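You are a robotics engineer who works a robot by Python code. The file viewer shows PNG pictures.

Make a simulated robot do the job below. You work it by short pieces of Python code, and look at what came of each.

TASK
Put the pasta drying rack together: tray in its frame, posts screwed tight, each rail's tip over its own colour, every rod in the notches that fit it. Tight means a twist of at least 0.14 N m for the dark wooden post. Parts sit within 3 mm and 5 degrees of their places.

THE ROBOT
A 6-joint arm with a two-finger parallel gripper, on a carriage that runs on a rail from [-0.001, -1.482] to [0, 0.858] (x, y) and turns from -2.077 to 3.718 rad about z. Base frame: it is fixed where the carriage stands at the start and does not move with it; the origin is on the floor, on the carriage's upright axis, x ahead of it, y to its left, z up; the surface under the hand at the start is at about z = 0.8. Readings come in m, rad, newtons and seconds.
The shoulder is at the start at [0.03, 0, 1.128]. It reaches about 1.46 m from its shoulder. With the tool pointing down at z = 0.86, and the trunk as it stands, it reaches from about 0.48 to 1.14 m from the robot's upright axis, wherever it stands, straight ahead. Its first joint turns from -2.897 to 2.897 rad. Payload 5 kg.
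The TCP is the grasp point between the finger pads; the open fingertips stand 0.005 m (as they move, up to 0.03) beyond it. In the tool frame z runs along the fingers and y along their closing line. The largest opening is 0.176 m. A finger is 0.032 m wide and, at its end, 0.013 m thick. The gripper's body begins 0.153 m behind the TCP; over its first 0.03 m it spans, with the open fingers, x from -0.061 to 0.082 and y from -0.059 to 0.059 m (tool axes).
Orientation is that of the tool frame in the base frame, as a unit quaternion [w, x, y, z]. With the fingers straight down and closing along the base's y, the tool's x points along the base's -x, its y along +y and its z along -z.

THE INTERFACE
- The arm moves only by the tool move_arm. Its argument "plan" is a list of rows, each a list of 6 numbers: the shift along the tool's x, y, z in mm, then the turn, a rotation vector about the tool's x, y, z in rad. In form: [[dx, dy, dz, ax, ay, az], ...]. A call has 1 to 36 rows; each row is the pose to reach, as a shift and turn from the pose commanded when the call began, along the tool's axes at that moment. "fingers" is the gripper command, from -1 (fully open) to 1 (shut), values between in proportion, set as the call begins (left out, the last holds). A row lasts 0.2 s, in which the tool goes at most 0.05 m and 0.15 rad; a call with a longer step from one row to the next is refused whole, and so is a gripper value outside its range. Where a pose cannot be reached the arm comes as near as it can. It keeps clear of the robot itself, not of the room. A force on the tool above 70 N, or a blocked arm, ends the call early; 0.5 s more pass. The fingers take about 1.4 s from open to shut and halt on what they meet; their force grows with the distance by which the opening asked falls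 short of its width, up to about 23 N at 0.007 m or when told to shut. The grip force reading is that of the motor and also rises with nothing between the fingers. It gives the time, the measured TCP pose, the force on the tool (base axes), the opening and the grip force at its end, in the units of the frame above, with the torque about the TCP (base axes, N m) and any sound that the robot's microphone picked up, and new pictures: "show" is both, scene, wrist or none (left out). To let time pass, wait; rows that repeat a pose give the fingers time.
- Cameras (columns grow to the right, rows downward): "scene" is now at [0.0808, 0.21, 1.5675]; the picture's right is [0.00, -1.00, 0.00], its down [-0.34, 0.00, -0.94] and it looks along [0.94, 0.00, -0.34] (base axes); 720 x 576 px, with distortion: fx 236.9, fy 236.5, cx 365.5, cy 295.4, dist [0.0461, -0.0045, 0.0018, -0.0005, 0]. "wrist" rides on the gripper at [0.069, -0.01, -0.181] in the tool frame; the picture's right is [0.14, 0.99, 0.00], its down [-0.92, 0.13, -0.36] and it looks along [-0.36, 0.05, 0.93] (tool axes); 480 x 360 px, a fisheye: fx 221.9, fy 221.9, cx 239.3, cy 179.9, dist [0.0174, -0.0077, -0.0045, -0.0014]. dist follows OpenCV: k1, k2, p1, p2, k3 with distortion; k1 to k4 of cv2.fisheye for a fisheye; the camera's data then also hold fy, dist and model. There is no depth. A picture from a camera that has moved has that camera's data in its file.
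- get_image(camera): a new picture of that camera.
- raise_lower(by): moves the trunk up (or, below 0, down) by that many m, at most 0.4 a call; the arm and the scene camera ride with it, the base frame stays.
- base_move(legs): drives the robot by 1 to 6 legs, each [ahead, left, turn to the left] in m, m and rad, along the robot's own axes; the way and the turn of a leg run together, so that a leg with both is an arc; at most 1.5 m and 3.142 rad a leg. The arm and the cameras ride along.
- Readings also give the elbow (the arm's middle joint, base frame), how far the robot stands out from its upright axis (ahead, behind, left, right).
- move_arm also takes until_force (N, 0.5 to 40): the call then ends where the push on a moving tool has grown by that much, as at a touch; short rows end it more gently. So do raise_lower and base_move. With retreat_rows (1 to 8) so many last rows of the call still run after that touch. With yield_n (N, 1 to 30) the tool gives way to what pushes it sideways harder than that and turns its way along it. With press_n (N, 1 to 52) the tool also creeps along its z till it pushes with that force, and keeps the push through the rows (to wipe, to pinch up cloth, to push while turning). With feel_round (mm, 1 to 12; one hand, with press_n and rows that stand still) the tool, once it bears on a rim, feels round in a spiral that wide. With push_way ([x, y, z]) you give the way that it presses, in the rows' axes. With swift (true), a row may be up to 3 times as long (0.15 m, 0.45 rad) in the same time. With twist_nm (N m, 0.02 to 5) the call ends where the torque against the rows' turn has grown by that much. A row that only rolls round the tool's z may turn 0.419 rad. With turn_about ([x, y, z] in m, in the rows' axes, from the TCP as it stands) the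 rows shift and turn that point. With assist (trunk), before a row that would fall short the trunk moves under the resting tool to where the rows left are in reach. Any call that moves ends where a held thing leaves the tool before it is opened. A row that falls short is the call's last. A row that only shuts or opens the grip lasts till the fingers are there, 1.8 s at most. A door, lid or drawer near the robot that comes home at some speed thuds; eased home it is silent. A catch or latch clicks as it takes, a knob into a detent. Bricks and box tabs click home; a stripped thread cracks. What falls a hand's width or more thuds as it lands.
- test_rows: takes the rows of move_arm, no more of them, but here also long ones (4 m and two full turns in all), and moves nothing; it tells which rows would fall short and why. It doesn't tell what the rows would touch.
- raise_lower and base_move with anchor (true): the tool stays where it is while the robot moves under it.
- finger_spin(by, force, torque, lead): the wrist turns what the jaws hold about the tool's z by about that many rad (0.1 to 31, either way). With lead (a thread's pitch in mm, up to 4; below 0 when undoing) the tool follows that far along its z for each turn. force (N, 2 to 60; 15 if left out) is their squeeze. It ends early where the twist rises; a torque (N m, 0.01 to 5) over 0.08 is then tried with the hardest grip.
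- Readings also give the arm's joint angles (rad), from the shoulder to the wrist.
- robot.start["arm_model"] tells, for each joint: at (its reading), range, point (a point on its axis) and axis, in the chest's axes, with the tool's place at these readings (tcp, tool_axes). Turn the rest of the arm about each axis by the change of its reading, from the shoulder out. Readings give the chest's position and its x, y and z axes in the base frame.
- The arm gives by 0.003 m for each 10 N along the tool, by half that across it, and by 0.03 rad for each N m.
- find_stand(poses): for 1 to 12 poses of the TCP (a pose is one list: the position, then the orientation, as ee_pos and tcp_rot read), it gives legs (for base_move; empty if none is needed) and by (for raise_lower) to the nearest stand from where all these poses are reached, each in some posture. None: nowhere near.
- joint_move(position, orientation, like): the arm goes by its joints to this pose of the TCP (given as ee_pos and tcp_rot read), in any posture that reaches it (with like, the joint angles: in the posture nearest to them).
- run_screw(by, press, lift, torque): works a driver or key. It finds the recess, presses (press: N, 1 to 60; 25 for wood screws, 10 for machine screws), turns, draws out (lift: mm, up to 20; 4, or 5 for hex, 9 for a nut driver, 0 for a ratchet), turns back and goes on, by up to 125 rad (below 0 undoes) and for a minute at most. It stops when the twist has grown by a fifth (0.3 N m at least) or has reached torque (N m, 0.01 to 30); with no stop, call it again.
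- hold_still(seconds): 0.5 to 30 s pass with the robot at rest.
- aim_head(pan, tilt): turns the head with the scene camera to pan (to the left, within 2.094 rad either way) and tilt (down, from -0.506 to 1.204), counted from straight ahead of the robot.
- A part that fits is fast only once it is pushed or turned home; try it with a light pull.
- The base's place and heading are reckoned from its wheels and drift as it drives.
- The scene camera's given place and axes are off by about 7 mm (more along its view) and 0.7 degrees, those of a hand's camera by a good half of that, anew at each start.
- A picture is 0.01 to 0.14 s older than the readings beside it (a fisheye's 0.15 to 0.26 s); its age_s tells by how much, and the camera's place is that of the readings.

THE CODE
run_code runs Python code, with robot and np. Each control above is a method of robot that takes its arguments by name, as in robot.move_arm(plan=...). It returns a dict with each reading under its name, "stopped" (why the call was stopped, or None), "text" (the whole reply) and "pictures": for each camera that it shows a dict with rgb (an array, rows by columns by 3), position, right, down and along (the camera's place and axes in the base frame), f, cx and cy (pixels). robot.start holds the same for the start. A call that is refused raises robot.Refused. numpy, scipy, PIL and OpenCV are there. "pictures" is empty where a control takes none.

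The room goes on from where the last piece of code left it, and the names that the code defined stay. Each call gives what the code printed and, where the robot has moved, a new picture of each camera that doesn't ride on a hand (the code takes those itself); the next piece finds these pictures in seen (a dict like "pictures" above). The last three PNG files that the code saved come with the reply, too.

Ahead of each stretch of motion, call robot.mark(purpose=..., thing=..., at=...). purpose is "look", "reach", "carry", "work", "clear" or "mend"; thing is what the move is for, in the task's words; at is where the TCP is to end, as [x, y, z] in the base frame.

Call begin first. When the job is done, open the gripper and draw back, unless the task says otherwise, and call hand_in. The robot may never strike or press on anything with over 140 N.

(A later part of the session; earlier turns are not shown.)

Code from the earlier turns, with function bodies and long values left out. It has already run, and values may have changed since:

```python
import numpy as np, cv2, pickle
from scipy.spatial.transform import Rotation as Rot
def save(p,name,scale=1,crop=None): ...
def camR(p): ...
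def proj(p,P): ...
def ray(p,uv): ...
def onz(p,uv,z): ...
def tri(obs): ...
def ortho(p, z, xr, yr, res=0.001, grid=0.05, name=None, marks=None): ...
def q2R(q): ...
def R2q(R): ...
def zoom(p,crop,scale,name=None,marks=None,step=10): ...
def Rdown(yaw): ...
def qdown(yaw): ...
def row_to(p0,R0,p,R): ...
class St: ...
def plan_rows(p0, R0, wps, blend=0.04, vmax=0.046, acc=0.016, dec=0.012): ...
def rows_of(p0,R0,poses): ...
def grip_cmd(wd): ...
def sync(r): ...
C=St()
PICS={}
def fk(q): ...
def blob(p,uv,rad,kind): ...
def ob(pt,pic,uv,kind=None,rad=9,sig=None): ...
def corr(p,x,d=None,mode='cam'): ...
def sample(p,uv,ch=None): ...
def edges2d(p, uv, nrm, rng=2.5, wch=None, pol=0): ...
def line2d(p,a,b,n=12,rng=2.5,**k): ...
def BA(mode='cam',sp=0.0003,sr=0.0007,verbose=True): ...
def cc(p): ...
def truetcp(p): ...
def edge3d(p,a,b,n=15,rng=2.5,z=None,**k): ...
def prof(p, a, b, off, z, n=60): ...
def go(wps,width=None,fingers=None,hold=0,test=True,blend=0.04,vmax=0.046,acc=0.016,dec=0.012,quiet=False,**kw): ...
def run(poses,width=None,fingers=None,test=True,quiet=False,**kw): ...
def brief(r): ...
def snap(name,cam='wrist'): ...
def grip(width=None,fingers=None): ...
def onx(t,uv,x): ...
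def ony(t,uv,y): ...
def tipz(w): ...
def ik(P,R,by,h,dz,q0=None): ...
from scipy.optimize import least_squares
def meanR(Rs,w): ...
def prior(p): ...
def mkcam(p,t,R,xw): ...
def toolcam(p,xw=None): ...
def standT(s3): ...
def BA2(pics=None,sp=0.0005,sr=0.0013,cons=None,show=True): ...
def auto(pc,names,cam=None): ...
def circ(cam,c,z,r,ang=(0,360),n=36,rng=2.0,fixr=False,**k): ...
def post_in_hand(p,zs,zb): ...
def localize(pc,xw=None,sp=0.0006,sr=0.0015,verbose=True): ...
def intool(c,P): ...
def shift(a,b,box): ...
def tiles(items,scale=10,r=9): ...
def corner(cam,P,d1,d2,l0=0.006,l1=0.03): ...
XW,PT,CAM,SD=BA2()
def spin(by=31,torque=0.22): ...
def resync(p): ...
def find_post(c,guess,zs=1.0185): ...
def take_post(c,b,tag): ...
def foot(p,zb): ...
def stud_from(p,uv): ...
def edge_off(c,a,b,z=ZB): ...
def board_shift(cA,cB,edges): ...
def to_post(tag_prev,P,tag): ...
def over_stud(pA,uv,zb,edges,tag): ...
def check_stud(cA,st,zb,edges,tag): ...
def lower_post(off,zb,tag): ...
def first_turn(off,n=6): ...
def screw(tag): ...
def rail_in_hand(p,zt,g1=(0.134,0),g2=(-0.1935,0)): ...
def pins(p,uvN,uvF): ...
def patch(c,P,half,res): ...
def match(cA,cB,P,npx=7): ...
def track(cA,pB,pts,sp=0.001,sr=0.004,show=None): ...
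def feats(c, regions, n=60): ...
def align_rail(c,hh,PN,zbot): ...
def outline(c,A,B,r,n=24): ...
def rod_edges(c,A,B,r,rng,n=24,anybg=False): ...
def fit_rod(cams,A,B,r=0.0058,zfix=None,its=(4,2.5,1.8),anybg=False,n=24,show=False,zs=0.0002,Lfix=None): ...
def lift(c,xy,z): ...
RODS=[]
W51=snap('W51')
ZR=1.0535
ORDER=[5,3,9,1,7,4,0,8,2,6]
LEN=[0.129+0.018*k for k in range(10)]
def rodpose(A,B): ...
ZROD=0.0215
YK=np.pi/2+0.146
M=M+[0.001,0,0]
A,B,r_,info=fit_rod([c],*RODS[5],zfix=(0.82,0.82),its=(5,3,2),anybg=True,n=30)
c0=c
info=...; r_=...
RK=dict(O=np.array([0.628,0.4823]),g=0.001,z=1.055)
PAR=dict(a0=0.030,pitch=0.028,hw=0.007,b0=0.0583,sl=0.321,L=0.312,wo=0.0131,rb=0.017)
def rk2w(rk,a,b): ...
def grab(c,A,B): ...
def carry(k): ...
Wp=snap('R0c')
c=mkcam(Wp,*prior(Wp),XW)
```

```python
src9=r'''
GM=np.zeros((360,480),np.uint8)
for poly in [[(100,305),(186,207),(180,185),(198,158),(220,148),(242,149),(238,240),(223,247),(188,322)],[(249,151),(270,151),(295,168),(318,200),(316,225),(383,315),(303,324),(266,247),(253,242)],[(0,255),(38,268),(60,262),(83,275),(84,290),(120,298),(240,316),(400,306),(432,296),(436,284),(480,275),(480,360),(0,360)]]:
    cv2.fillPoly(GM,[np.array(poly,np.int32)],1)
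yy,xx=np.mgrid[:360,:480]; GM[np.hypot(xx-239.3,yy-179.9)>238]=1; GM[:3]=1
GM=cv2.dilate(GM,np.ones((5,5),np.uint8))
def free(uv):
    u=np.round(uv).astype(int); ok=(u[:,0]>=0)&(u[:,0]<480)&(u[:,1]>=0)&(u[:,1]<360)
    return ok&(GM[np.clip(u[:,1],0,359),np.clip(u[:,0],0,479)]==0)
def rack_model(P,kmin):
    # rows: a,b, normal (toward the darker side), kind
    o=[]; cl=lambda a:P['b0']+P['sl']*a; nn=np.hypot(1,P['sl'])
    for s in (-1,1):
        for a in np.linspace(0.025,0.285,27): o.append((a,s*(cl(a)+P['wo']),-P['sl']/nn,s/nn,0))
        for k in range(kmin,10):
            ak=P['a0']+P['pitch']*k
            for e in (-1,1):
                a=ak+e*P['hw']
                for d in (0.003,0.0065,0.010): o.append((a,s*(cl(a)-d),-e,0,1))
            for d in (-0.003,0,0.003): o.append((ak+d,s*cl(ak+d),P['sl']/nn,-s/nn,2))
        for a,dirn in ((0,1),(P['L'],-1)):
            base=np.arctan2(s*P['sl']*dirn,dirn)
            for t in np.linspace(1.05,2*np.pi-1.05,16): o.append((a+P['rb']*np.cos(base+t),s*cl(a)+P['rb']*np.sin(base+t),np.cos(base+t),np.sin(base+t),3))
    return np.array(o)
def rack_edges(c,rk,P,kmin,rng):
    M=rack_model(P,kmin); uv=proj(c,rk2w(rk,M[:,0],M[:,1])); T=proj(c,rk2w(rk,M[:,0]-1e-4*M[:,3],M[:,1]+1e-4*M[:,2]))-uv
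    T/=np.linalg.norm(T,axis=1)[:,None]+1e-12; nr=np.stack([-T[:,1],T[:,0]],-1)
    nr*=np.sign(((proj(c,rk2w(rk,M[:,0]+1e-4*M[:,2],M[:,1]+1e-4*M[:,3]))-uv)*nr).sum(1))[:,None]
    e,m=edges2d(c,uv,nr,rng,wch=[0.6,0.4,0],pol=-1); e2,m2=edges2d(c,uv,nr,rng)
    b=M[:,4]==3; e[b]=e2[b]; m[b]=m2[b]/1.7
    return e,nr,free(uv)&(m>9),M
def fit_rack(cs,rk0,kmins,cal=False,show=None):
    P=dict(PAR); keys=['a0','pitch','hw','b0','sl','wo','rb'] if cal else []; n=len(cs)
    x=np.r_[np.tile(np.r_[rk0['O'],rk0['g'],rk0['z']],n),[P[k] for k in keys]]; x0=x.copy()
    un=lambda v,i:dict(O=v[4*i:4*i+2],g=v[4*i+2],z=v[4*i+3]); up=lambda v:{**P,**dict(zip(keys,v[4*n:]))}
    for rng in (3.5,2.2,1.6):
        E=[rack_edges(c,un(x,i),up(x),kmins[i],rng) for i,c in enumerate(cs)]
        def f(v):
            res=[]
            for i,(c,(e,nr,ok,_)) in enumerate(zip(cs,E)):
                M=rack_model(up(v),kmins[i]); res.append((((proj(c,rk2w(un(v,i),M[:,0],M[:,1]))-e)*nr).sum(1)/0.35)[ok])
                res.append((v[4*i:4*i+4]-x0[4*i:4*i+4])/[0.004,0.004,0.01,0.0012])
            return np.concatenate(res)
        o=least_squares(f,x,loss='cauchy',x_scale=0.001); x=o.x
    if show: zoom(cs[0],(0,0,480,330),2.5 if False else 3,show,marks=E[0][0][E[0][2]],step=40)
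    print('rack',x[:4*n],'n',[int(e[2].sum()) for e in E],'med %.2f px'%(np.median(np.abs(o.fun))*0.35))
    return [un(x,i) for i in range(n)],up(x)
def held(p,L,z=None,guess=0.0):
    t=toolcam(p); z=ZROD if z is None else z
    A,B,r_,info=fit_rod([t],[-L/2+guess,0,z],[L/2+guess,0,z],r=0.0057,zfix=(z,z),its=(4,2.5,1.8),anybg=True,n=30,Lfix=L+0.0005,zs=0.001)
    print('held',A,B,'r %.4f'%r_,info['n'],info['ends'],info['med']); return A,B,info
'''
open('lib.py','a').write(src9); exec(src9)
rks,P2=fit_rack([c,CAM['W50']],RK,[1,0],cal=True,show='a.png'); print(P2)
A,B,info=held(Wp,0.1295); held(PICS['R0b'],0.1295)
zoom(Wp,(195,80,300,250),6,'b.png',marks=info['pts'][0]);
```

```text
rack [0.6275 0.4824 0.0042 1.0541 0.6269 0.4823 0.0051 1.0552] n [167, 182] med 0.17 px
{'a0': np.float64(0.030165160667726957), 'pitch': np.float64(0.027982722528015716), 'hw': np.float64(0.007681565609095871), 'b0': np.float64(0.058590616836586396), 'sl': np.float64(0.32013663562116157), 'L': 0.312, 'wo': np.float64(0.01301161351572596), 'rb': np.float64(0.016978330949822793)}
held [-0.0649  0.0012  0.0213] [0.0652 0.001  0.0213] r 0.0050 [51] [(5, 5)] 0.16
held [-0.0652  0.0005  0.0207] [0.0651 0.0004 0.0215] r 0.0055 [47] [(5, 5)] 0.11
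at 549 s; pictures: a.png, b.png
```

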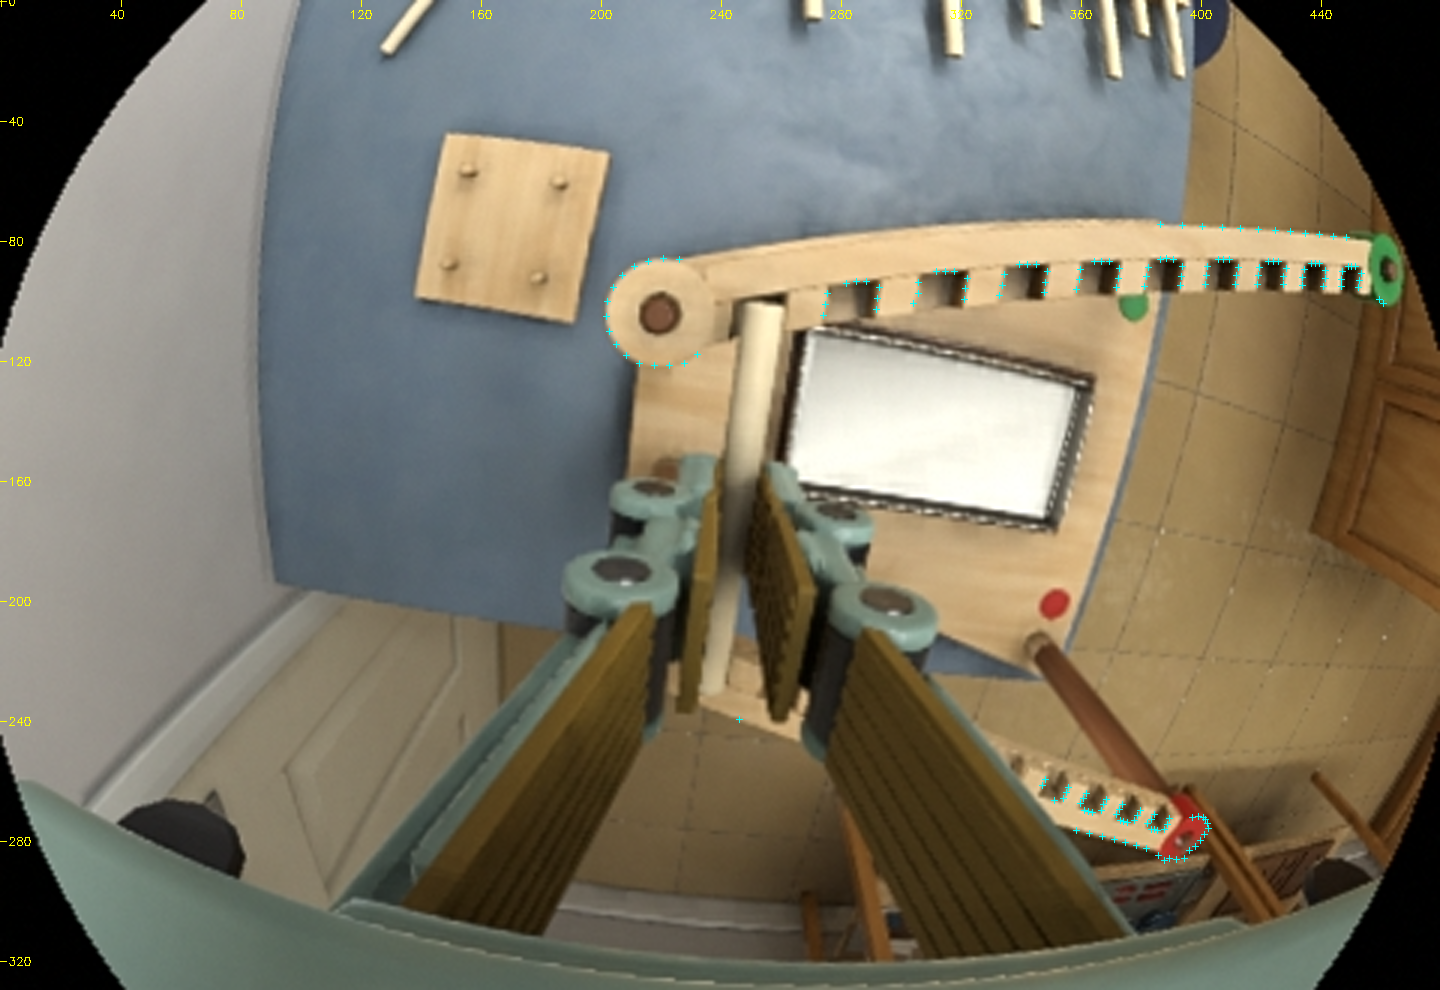

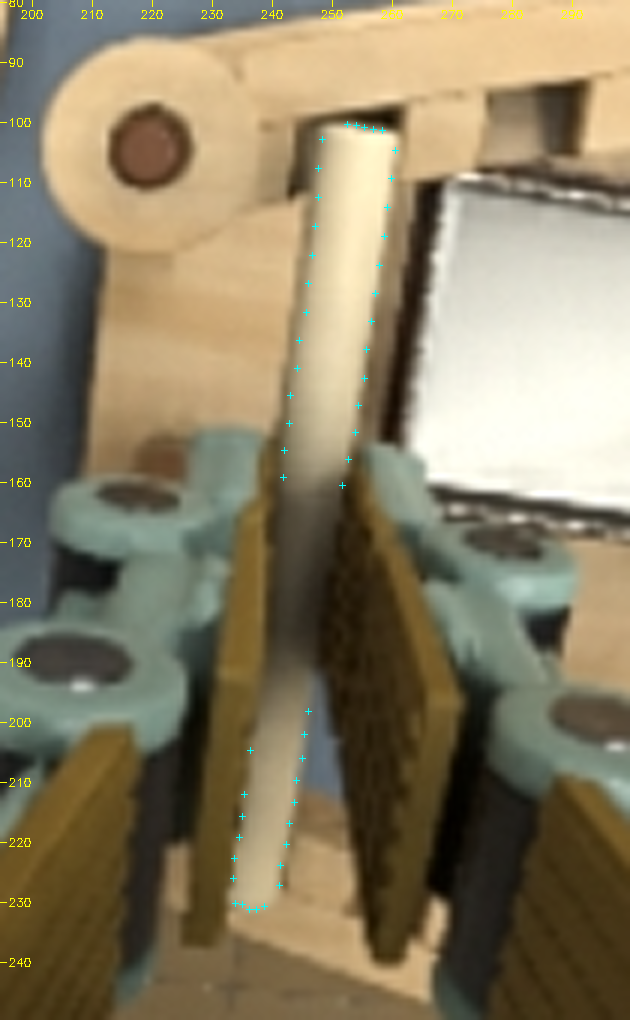

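```python
PAR.update({k:float(v) for k,v in P2.items()}); PAR['hw']=0.0076
def rod_err(c,rk,k,A,B):
    E=[c['T']+c['TR']@np.array(q) for q in (A,B)]; N=rk2w(rk,PAR['a0']+PAR['pitch']*k,0); M=(E[0]+E[1])/2
    u=E[0]-E[1]; yaw=np.arctan2(-u[0],u[1]); d=N-M; dth=rk['g']-yaw
    print('to go: dx %.1f dy %.1f mm, turn %.4f, axis over rail top %.1f mm, slope %.4f'%(d[0]*1e3,d[1]*1e3,dth,-d[2]*1e3,u[2]/np.linalg.norm(u)))
    return d,dth
def lower_rod(d,dth,depth=0.012,f=2.5):
    p=C.p+np.r_[d[:2],0]; R=Rot.from_euler('z',dth).as_matrix()@C.R; h=-d[2]; z0=C.p[2]
    zs=[-0.001,-0.003]+list(np.arange(-0.006,-(h+depth),-0.003))
    r=run([(p+[0,0,z],R) for z in zs],until_force=f); return r
A=np.array([-0.0651,0.0003,0.0213]); B=np.array([0.0651,0.0003,0.0213]); rk=rks[0]
d,dth=rod_err(c,rk,0,A,B)
r=lower_rod(d,dth)
Wp=snap('R0d'); c=mkcam(Wp,*prior(Wp),XW); rk=fit_rack([c],rk,[1])[0][0]; rod_err(c,rk,0,A,B); held(Wp,0.1295)
zoom(Wp,(195,80,300,250),6,'b.png');
```

```text
to go: dx 0.1 dy 0.6 mm, turn 0.0011, axis over rail top 11.3 mm, slope -0.0003
8 rows t 551.5 pos [0.5979, 0.4828, 1.069] yaw 1.5765 zaxis [ 0.0014 -0.0014] F [0.3, -0.8, 0.7] T [0.01, 0.0, 0.02] w 0.0116 gf 22.9 stopped
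   > stopped in row 8: the force on the tool changed by as much as was asked; the commanded pose now lies on the row's line, as far along as the tool got
rack [0.6277 0.4832 0.0048 1.0545] n [162] med 0.15 px
to go: dx -0.2 dy 0.5 mm, turn 0.0009, axis over rail top -5.2 mm, slope -0.0005
held [-0.0658  0.0014  0.0211] [0.0651 0.001  0.0213] r 0.0049 [50] [(5, 4)] 0.11
at 552 s; pictures: scene, b.png
```

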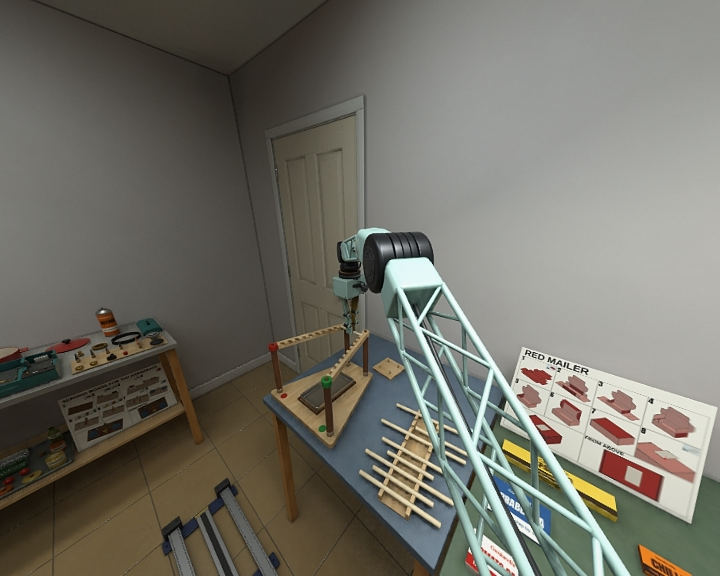

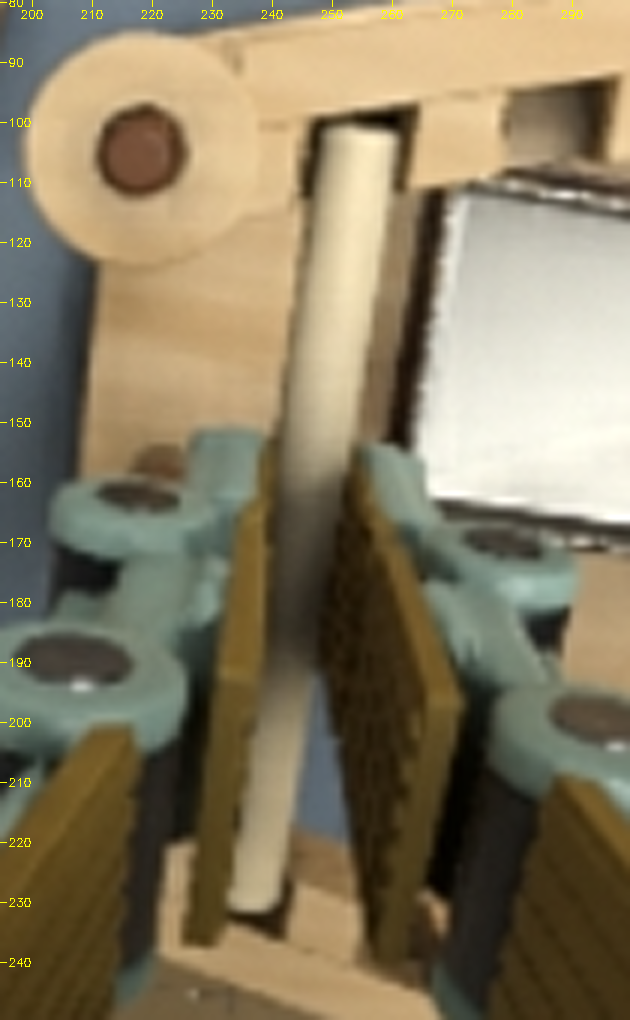

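```python
RK=dict(O=np.array([0.6276,0.4828]),g=0.0045,z=1.0545); WOPEN=0.0175
def release(shift=-0.0015):
    robot.mark(purpose='clear',thing='rod',at=[C.p[0],C.p[1],1.118])
    p=C.p+[shift,0,0]
    run([(p,C.R)]*2,width=WOPEN,quiet=False)
def fetch(k,hover=0.868,**kw):
    i=ORDER[k]; M,R=rodpose(*RODS[i]); p=C.p.copy()
    if i not in (7,9): R=Rdown(np.pi/2+0.151)
    robot.mark(purpose='reach',thing='rod',at=list(M-R[:,2]*ZROD))
    H=M-R[:,2]*(hover-0.82); xm=M[0]+(p[0]-M[0])*0.25
    go([(np.r_[p[:2],1.118],C.R),([xm,max(0.21,M[1]+0.03),1.118],R if i!=9 else Rdown(1.2)),(H-R[:,2]*0.06,R),(H,R)],blend=[0.02,0.08,0.04],acc=0.012,hold=1,**kw)
    Wp=snap('R%da'%k); return mkcam(Wp,*prior(Wp),XW)
def see_rod(c,k,z=(0.82,0.82)):
    i=ORDER[k]; A,B=RODS[i]
    A,B,r_,info=fit_rod([c],A,B,r=0.0057,zfix=z,its=(5,3,2),anybg=True,n=30,Lfix=LEN[k]+0.001)
    print('rod',A,B,'L %.4f r %.4f yaw %.4f'%(np.linalg.norm(A-B),r_,np.arctan2(B[0]-A[0],A[1]-B[1])),info['n'],info['ends'],info['med'],'moved',(A-RODS[i][0])*1e3,(B-RODS[i][1])*1e3)
    zoom(c,(0,0,480,330),2,'a.png',marks=info['pts'][0],step=40); return A,B,info
release(-0.0005)
c=fetch(1); A,B,info=see_rod(c,1)
```

```text
2 rows t 552.3 pos [0.5972, 0.4832, 1.0699] yaw 1.5765 zaxis [ 0.0014 -0.0014] F [0.3, 0.0, -0.4] T [0.02, -0.02, -0.01] w 0.0179 gf 0.1 
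19 rows t 556.3 pos [0.407, 0.0636, 0.8662] yaw 1.7209 zaxis [ 0.0002 -0.0028] F [0.4, -0.4, -0.1] T [0.01, 0.04, 0.03] w 0.0179 gf 0.1 
rod [0.3946 0.1347 0.82  ] [ 0.4169 -0.0109  0.82  ] L 0.1473 r 0.0056 yaw 0.1519 [70] [(5, 5)] 0.15 moved [-4.4161 -0.9166 -0.0171] [ 0.1996 -0.0424 -0.0072]
at 556 s; pictures: scene, a.png
```

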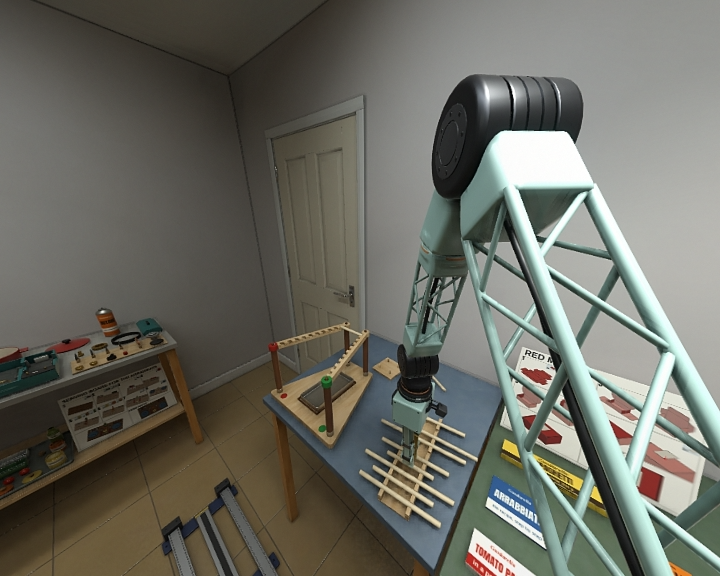

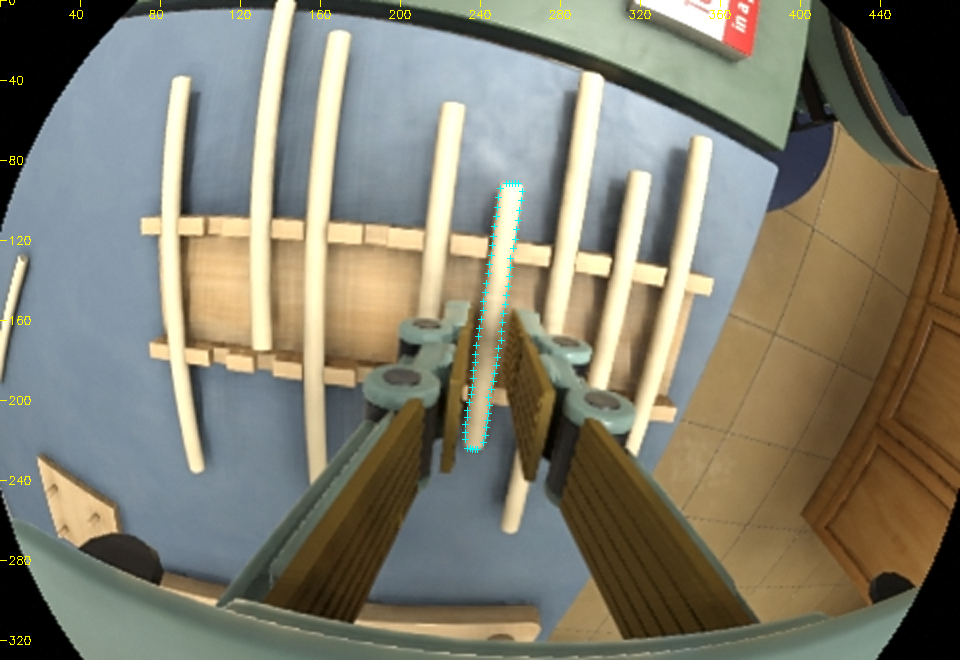

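```python
def inhand(p,k):
    A,B,info=held(p,LEN[k]+0.0005); mx=(A[0]+B[0])/2; L=LEN[k]+0.001
    ya=np.clip(A[1]-0.0001,-0.001,0.001); yb=np.clip(B[1]-0.0001,-0.001,0.001); ym=(ya+yb)/2; 
    return np.array([mx-L/2,ym+(ya-ym)*0.5,A[2]]),np.array([mx+L/2,ym+(yb-ym)*0.5,B[2]])
def over(k):
    Wp=snap('R%dc'%k); c=mkcam(Wp,*prior(Wp),XW); rk=fit_rack([c],RK,[k+1])[0][0]; held(Wp,LEN[k]+0.0005)
    d,dth=rod_err(c,rk,k,HA,HB); save(Wp,'a.png',2); return d,dth
def seated(k):
    Wp=snap('R%dd'%k); c=mkcam(Wp,*prior(Wp),XW); rk=fit_rack([c],RK,[k+1])[0][0]; d,dth=rod_err(c,rk,k,HA,HB); held(Wp,LEN[k]+0.0005)
    zoom(Wp,(170,0,340,300),3,'b.png',step=20); return d
grab(c,A,B); HA,HB=inhand(snap('R1b'),1); carry(1); d,dth=over(1)
```

```text
4 rows t 557.5 pos [0.4067, 0.0611, 0.8415] yaw 1.7237 zaxis [ 0.003  -0.0026] F [0.4, -0.1, 0.2] T [0.01, -0.03, 0.0] w 0.0179 gf 0.1 
t 558.0 pos [0.4068, 0.0611, 0.8415] yaw 1.7237 zaxis [ 0.003  -0.0026] F [1.0, -0.5, 0.1] T [0.01, 0.02, 0.01] w 0.0119 gf 23.0 
   > mean force: [-0.13, 0.07, 0.37]
held [-0.0754  0.001   0.0218] [0.0726 0.0001 0.0213] r 0.0053 [60] [(5, 5)] 0.21
20 rows t 562.1 pos [0.57, 0.4816, 1.0901] yaw 1.5793 zaxis [-0.0028  0.0028] F [-0.8, -1.0, 0.2] T [0.0, -0.01, 0.0] w 0.0119 gf 23.0 
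rack [0.6276 0.4823 0.006  1.052 ] n [170] med 0.17 px
held [-0.0756  0.0015  0.021 ] [0.0727 0.0006 0.0212] r 0.0048 [54] [(5, 5)] 0.19
to go: dx 0.0 dy -0.2 mm, turn -0.0035, axis over rail top 17.3 mm, slope -0.0018
at 562 s; pictures: scene, a.png
```

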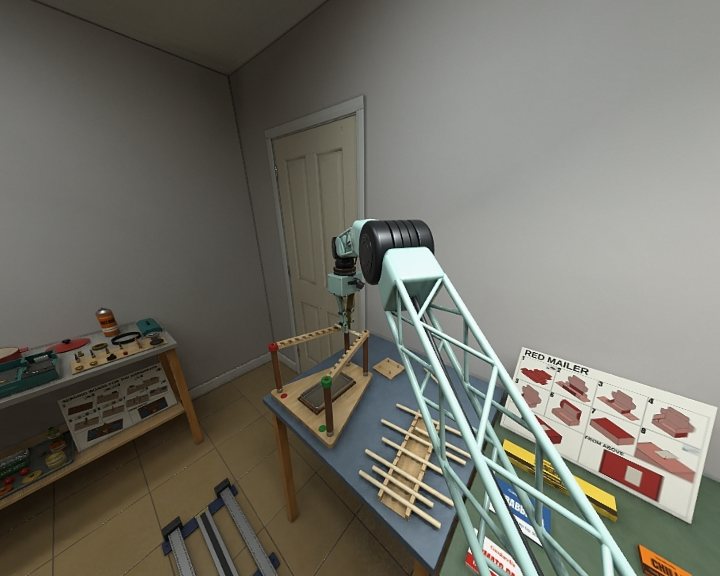

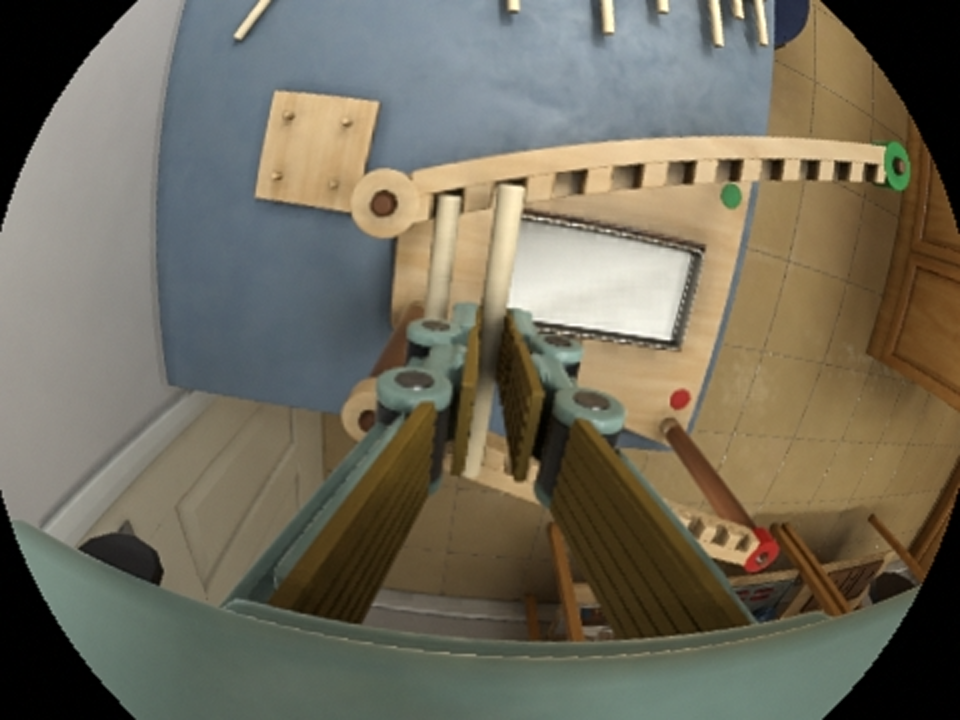

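```python
def inhand(p,k):
    A,B,info=held(p,LEN[k]+0.0005); mx=(A[0]+B[0])/2; L=LEN[k]+0.001
    return np.array([mx-L/2,0.0002,A[2]]),np.array([mx+L/2,0.0002,B[2]])
HA[1]=HB[1]=0.0002
r=lower_rod(d,0.0); d=seated(1)
```

```text
10 rows t 564.3 pos [0.5701, 0.4814, 1.0715] yaw 1.5793 zaxis [-0.0028  0.0028] F [0.0, 0.2, -0.7] T [-0.03, 0.0, -0.03] w 0.0119 gf 22.6 stopped
   > stopped in row 8: the force on the tool changed by as much as was asked; the commanded pose now lies on the row's line, as far along as the tool got
rack [0.6283 0.4829 0.0057 1.0542] n [165] med 0.15 px
to go: dx -0.0 dy -0.0 mm, turn -0.0008, axis over rail top -3.2 mm, slope -0.0016
held [-0.0755  0.0021  0.0214] [0.0726 0.0001 0.0213] r 0.0044 [56] [(5, 5)] 0.19
at 564 s; pictures: scene, b.png
```

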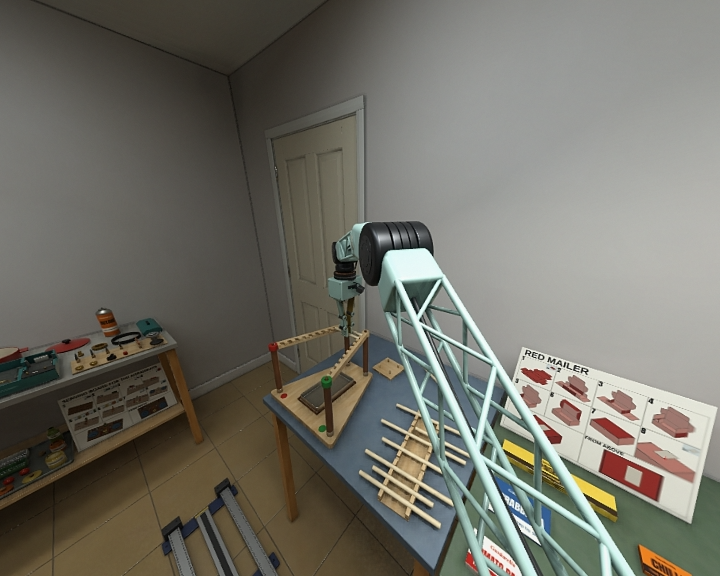

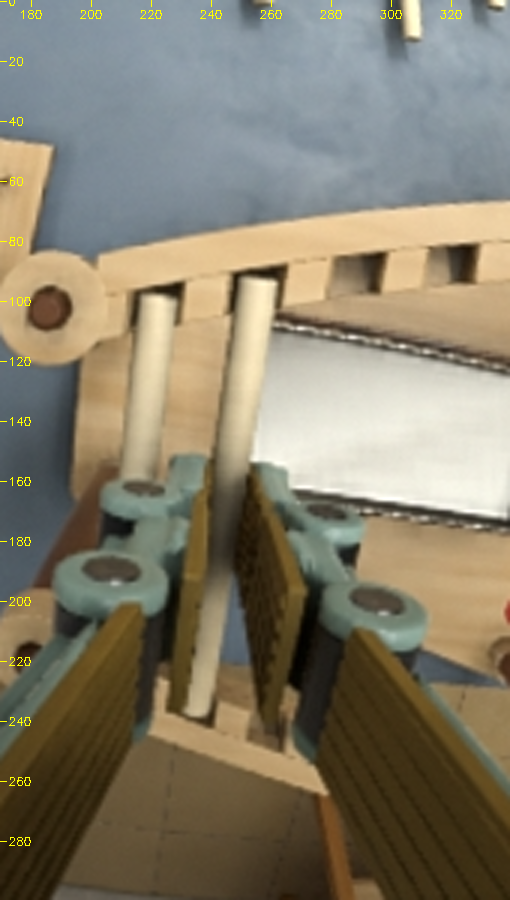

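```python
release()
RODS[9]=(np.array([0.877,0.247,0.8057]),np.array([0.7935,0.1057,0.8057]))
c=fetch(2); A,B,info=see_rod(c,2,z=(0.8057,0.8057))
```

```text
2 rows t 565.1 pos [0.5682, 0.4821, 1.071] yaw 1.5793 zaxis [-0.0028  0.0028] F [0.1, 0.1, -0.9] T [0.02, 0.0, 0.02] w 0.0176 gf 0.0 
19 rows t 569.1 pos [0.8383, 0.1758, 0.8533] yaw 1.0400 zaxis [-0.001   0.0017] F [-0.6, -0.4, -0.4] T [-0.03, -0.02, 0.0] w 0.0176 gf 0.0 
rod [0.8787 0.2473 0.8057] [0.7941 0.1061 0.8057] L 0.1646 r 0.0056 yaw -0.5392 [70] [(5, 5)] 0.15 moved [1.6646 0.3131 0.0006] [ 0.6496  0.352  -0.0206]
at 569 s; pictures: scene, a.png
```

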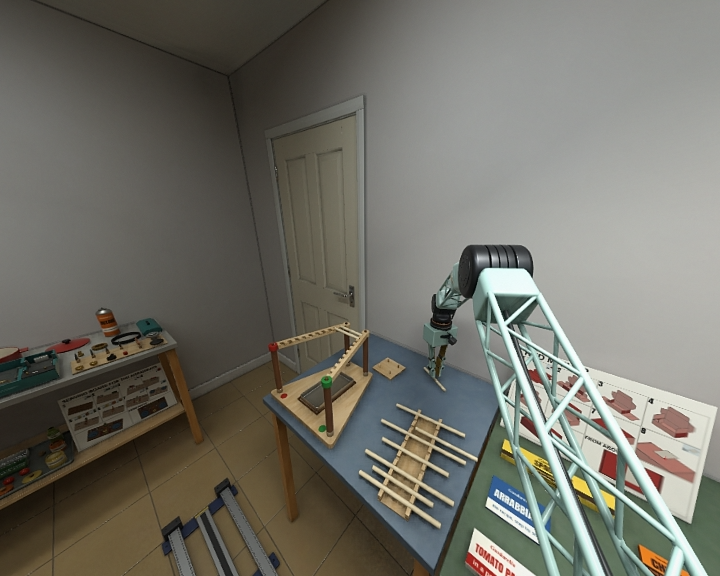

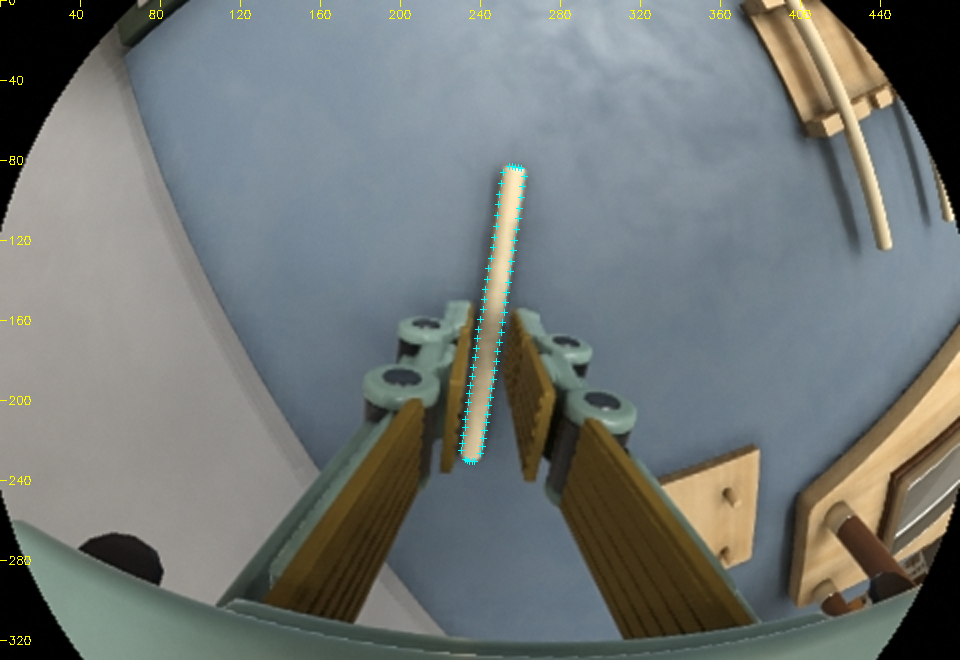

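```python
M,R=rodpose(A,B); C.p=c['T'].copy(); C.R=meanR([c['TR'],C.R],[1,1])
r=go([(M+[0,0,0.0215],R)],vmax=0.005,acc=0.005,dec=0.0015,width=0.022,until_force=2.5)
r=grip(fingers=1); assert 0.008<r['gripper_width']<0.014
zr=r['ee_pos'][2]-0.8057; print('rod below tcp',zr)
Wp=snap('R2b'); A_,B_,info=held(Wp,LEN[2]+0.0005,z=zr); L=LEN[2]+0.001; mx=(A_[0]+B_[0])/2
HA,HB=np.array([mx-L/2,0.0002,A_[2]]),np.array([mx+L/2,0.0002,B_[2]])
carry(2); d,dth=over(2)
```

```text
8 rows t 571.3 pos [0.8339, 0.1762, 0.8286] yaw 1.0311 zaxis [-0.001   0.0017] F [0.7, 0.1, 0.5] T [0.0, -0.02, 0.0] w 0.0214 gf 0.0 stopped
   > stopped in row 8: the force on the tool changed by as much as was asked; the commanded pose now lies on the row's line, as far along as the tool got
t 572.0 pos [0.8339, 0.1762, 0.8285] yaw 1.0311 zaxis [-0.0027  0.0008] F [-0.7, -0.1, -0.7] T [-0.03, 0.03, 0.01] w 0.012 gf 22.6 
   > mean force: [-0.12, 0.19, 0.16]
rod below tcp 0.022800000000000042
held [-0.0845  0.0005  0.0237] [0.0813 0.0005 0.0229] r 0.0054 [49] [(5, 5)] 0.1
20 rows t 576.2 pos [0.5376, 0.483, 1.0866] yaw 1.5736 zaxis [ 0. -0.] F [-0.3, 0.6, -0.3] T [-0.03, -0.02, 0.0] w 0.012 gf 22.5 
rack [0.6275 0.4836 0.0065 1.0536] n [163] med 0.18 px
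held [-0.0888  0.0021  0.0215] [ 0.0813 -0.0004  0.0213] r 0.0043 [57] [(5, 5)] 0.2
to go: dx 3.2 dy -1.4 mm, turn 0.0033, axis over rail top 9.6 mm, slope -0.0052
at 576 s; pictures: scene, a.png
```

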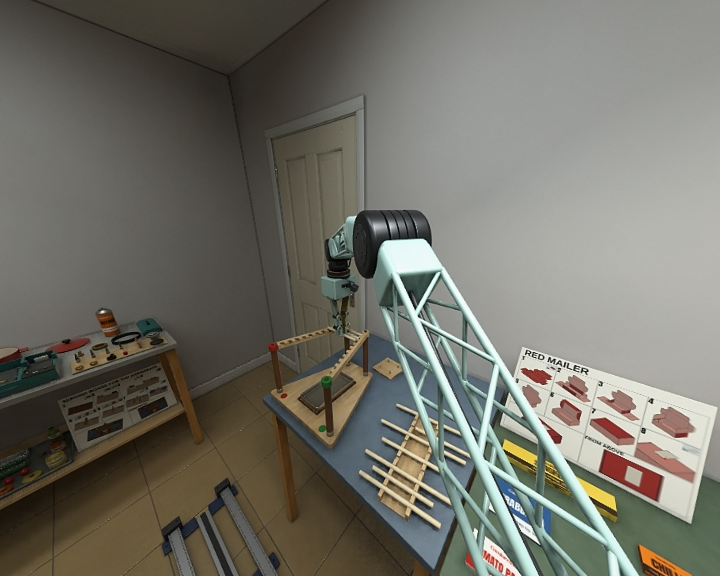

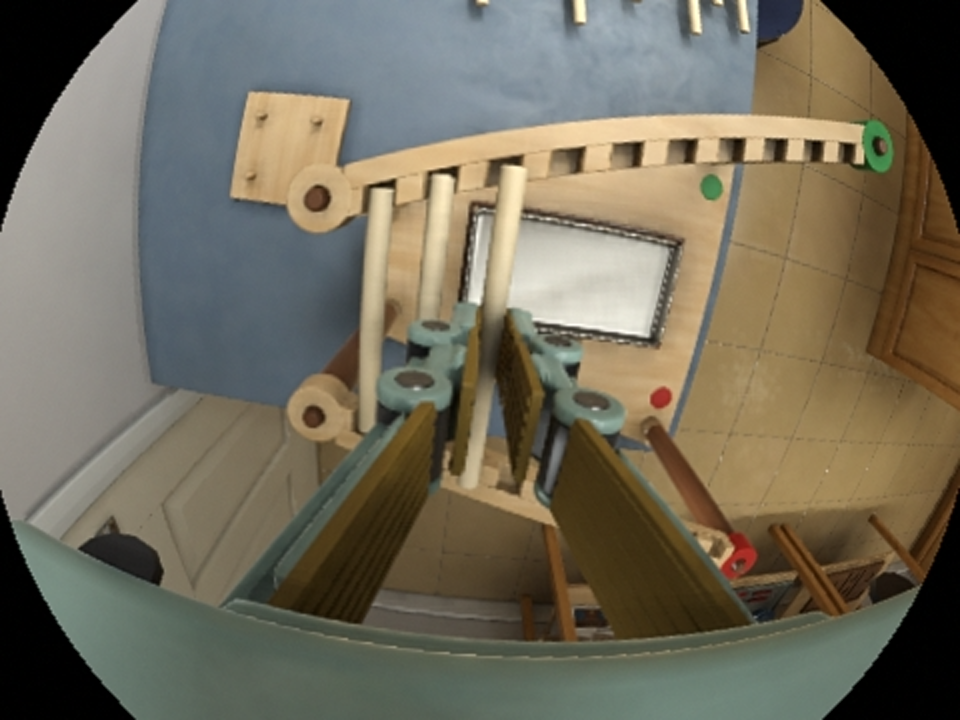

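```python
r=lower_rod(d,dth*0.7); d=seated(2)
```

```text
8 rows t 578.2 pos [0.5422, 0.4815, 1.0734] yaw 1.5736 zaxis [ 0. -0.] F [-0.5, 0.4, 0.1] T [0.03, -0.04, 0.0] w 0.012 gf 22.5 stopped
   > stopped in row 7: the force on the tool changed by as much as was asked; the commanded pose now lies on the row's line, as far along as the tool got
rack [0.6277 0.4846 0.0071 1.0545] n [154] med 0.17 px
to go: dx -0.0 dy 0.2 mm, turn 0.0030, axis over rail top -3.5 mm, slope -0.0048
held [-0.0845  0.0023  0.0232] [ 0.0813 -0.0003  0.0214] r 0.0043 [55] [(5, 5)] 0.25
at 578 s; pictures: scene, b.png
```

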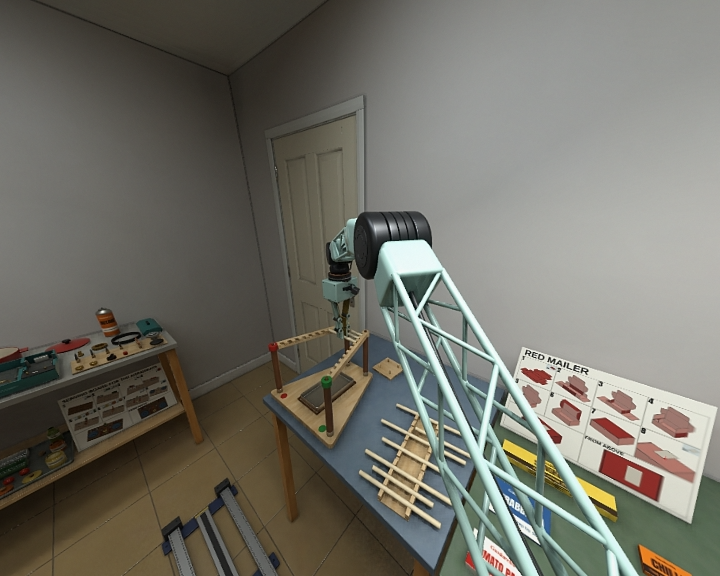

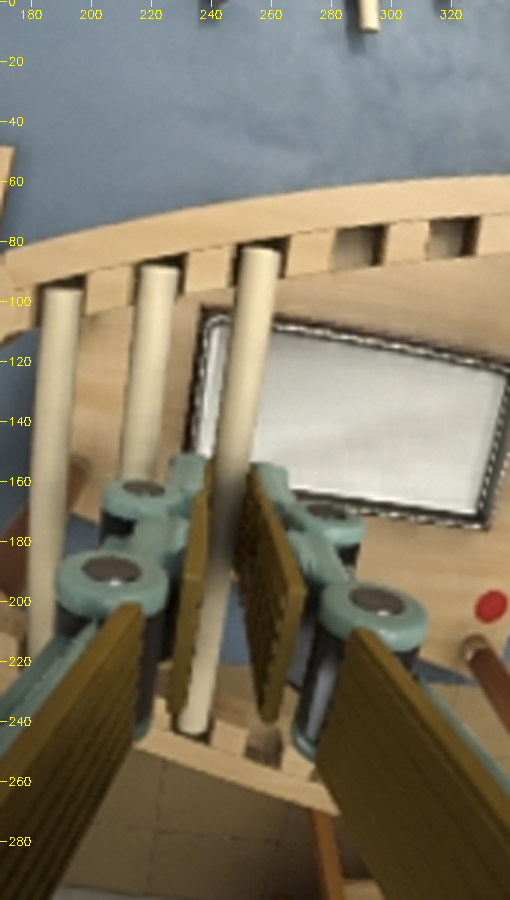

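```python
RK['g']=0.006; RK['O']=np.array([0.6277,0.4833])
def next_rod(k):
    global HA,HB
    release()
    c=fetch(k); A,B,info=see_rod(c,k); i=ORDER[k]
    assert info['med']<0.3 and info['n'][0]>45 and info['ends'][0][1]>=3 and abs(np.linalg.norm(A-B)-LEN[k]-0.001)<0.003 and np.linalg.norm((A+B-RODS[i][0]-RODS[i][1])/2)<0.006
    grab(c,A,B); HA,HB=inhand(snap('R%db'%k),k); assert abs(HA[0]+HB[0])<0.008
    carry(k); return over(k)
d,dth=next_rod(3)
```

```text
2 rows t 578.9 pos [0.5415, 0.4799, 1.0731] yaw 1.5736 zaxis [ 0. -0.] F [0.2, 0.0, -0.2] T [0.03, -0.04, -0.01] w 0.0176 gf 0.0 
19 rows t 582.9 pos [0.3382, 0.0531, 0.8679] yaw 1.7265 zaxis [-0.0017  0.0041] F [-0.2, 0.4, 0.1] T [0.03, -0.02, 0.0] w 0.0176 gf 0.1 
rod [0.327  0.1427 0.82  ] [ 0.3563 -0.0395  0.82  ] L 0.1846 r 0.0052 yaw 0.1593 [70] [(5, 5)] 0.19 moved [-0.5627  0.5123  0.0158] [ 0.8668 -0.3386  0.0159]
4 rows t 584.0 pos [0.342, 0.0502, 0.841] yaw 1.7237 zaxis [-0.0002  0.0028] F [0.5, 1.5, 0.3] T [0.03, -0.04, -0.01] w 0.017 gf 0.0 
t 584.5 pos [0.342, 0.0502, 0.8411] yaw 1.7237 zaxis [-0.0002  0.0028] F [-0.6, 1.0, 0.2] T [-0.01, -0.01, 0.04] w 0.0116 gf 22.9 
   > mean force: [0.59, -0.13, 0.13]
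held [-0.0934  0.0006  0.021 ] [0.0908 0.0004 0.0213] r 0.0056 [62] [(5, 5)] 0.15
20 rows t 588.8 pos [0.5143, 0.4813, 1.087] yaw 1.5793 zaxis [ 0. -0.] F [-0.5, -0.7, 0.0] T [0.01, 0.0, 0.01] w 0.0116 gf 22.2 
rack [0.6285 0.4837 0.0062 1.0552] n [147] med 0.16 px
held [-0.0933  0.001   0.0187] [0.0908 0.0009 0.0214] r 0.0050 [56] [(5, 5)] 0.16
to go: dx -0.1 dy -0.0 mm, turn -0.0005, axis over rail top 12.1 mm, slope 0.0021
at 589 s; pictures: scene, a.png
```

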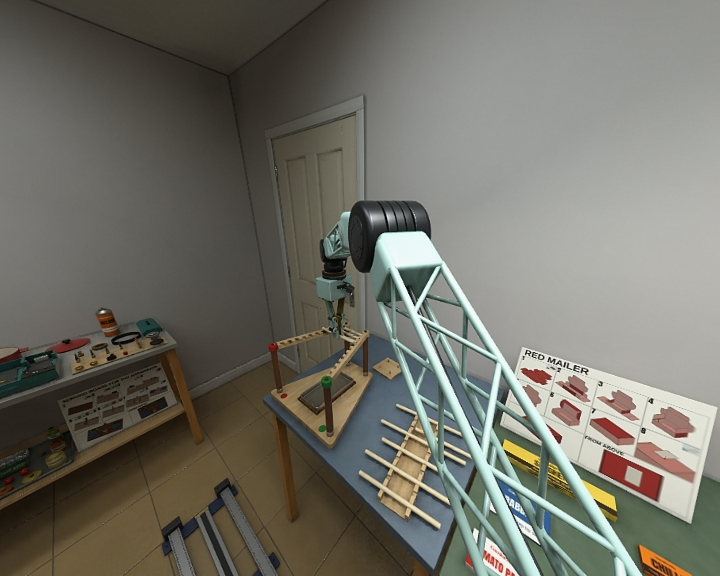

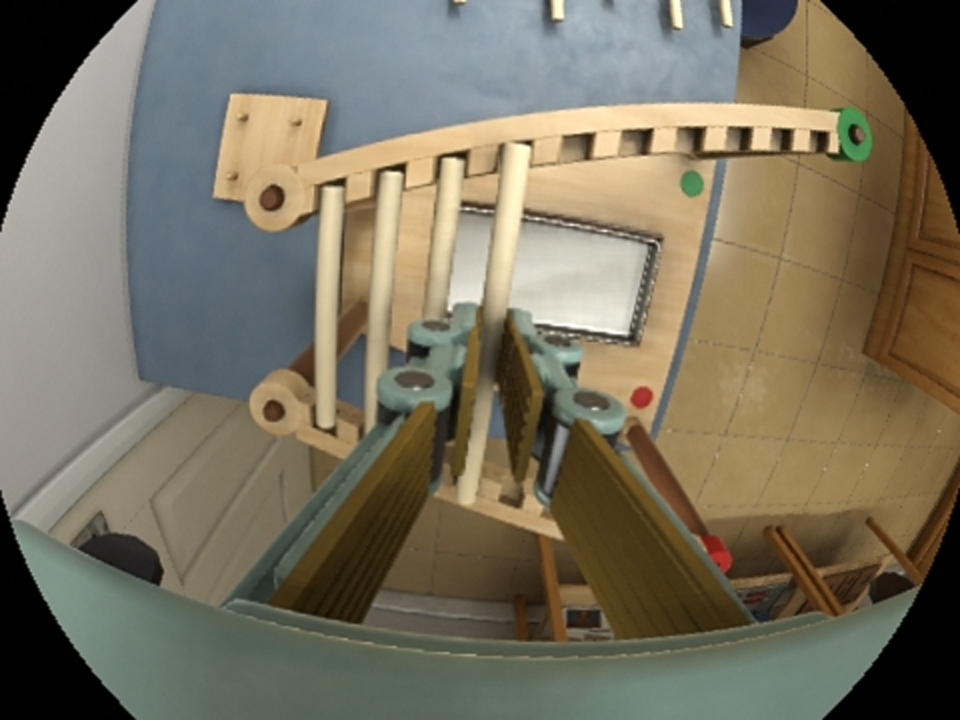

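```python
r=lower_rod(d,dth); d=seated(3)
cs=[mkcam(PICS[k],*prior(PICS[k]),XW) for k in ['R0a','R1a','R3a','W41','W40','W45']]
A,B,r_,info=fit_rod(cs,[0.5265,0.1048,0.828],[0.5683,-0.091,0.806],r=0.0055,anybg=True,Lfix=0.202)
print(A,B,np.linalg.norm(A-B),r_,info['n'],info['ends'],info['med'])
A2,B2,r_,info2=fit_rod(cs[:3],A,B,r=0.0055,anybg=True,Lfix=0.202); print(A2,B2,info2['med'])
save(np.hstack([zoom(cs[0],(150,0,250,220),4,marks=info['pts'][0],step=20),zoom(cs[3],(350,15,450,235),4,marks=info['pts'][3],step=20)]),'a.png')
```

```text
9 rows t 590.9 pos [0.5126, 0.4816, 1.0701] yaw 1.5793 zaxis [0.0014 0.0014] F [1.5, 0.4, -0.1] T [0.05, 0.0, 0.0] w 0.0116 gf 22.5 stopped
   > stopped in row 8: the force on the tool changed by as much as was asked; the commanded pose now lies on the row's line, as far along as the tool got
rack [0.6271 0.4841 0.0061 1.0547] n [150] med 0.13 px
to go: dx 0.2 dy 0.6 mm, turn -0.0006, axis over rail top -5.2 mm, slope 0.0022
held [-0.0931  0.0011  0.0194] [0.091  0.0009 0.0214] r 0.0049 [56] [(5, 4)] 0.22
[0.5247 0.1058 0.8288] [ 0.57   -0.0897  0.806 ] 0.20192475622455994 0.0052697973110304 [46, 51, 58, 57, 57, 47] [(5, 0), (5, 0), (5, 5), (5, 5), (5, 5), (5, 5)] 0.31
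[0.5264 0.1074 0.826 ] [ 0.5697 -0.0889  0.8062] 0.22
at 591 s; pictures: scene, b.png, a.png
```

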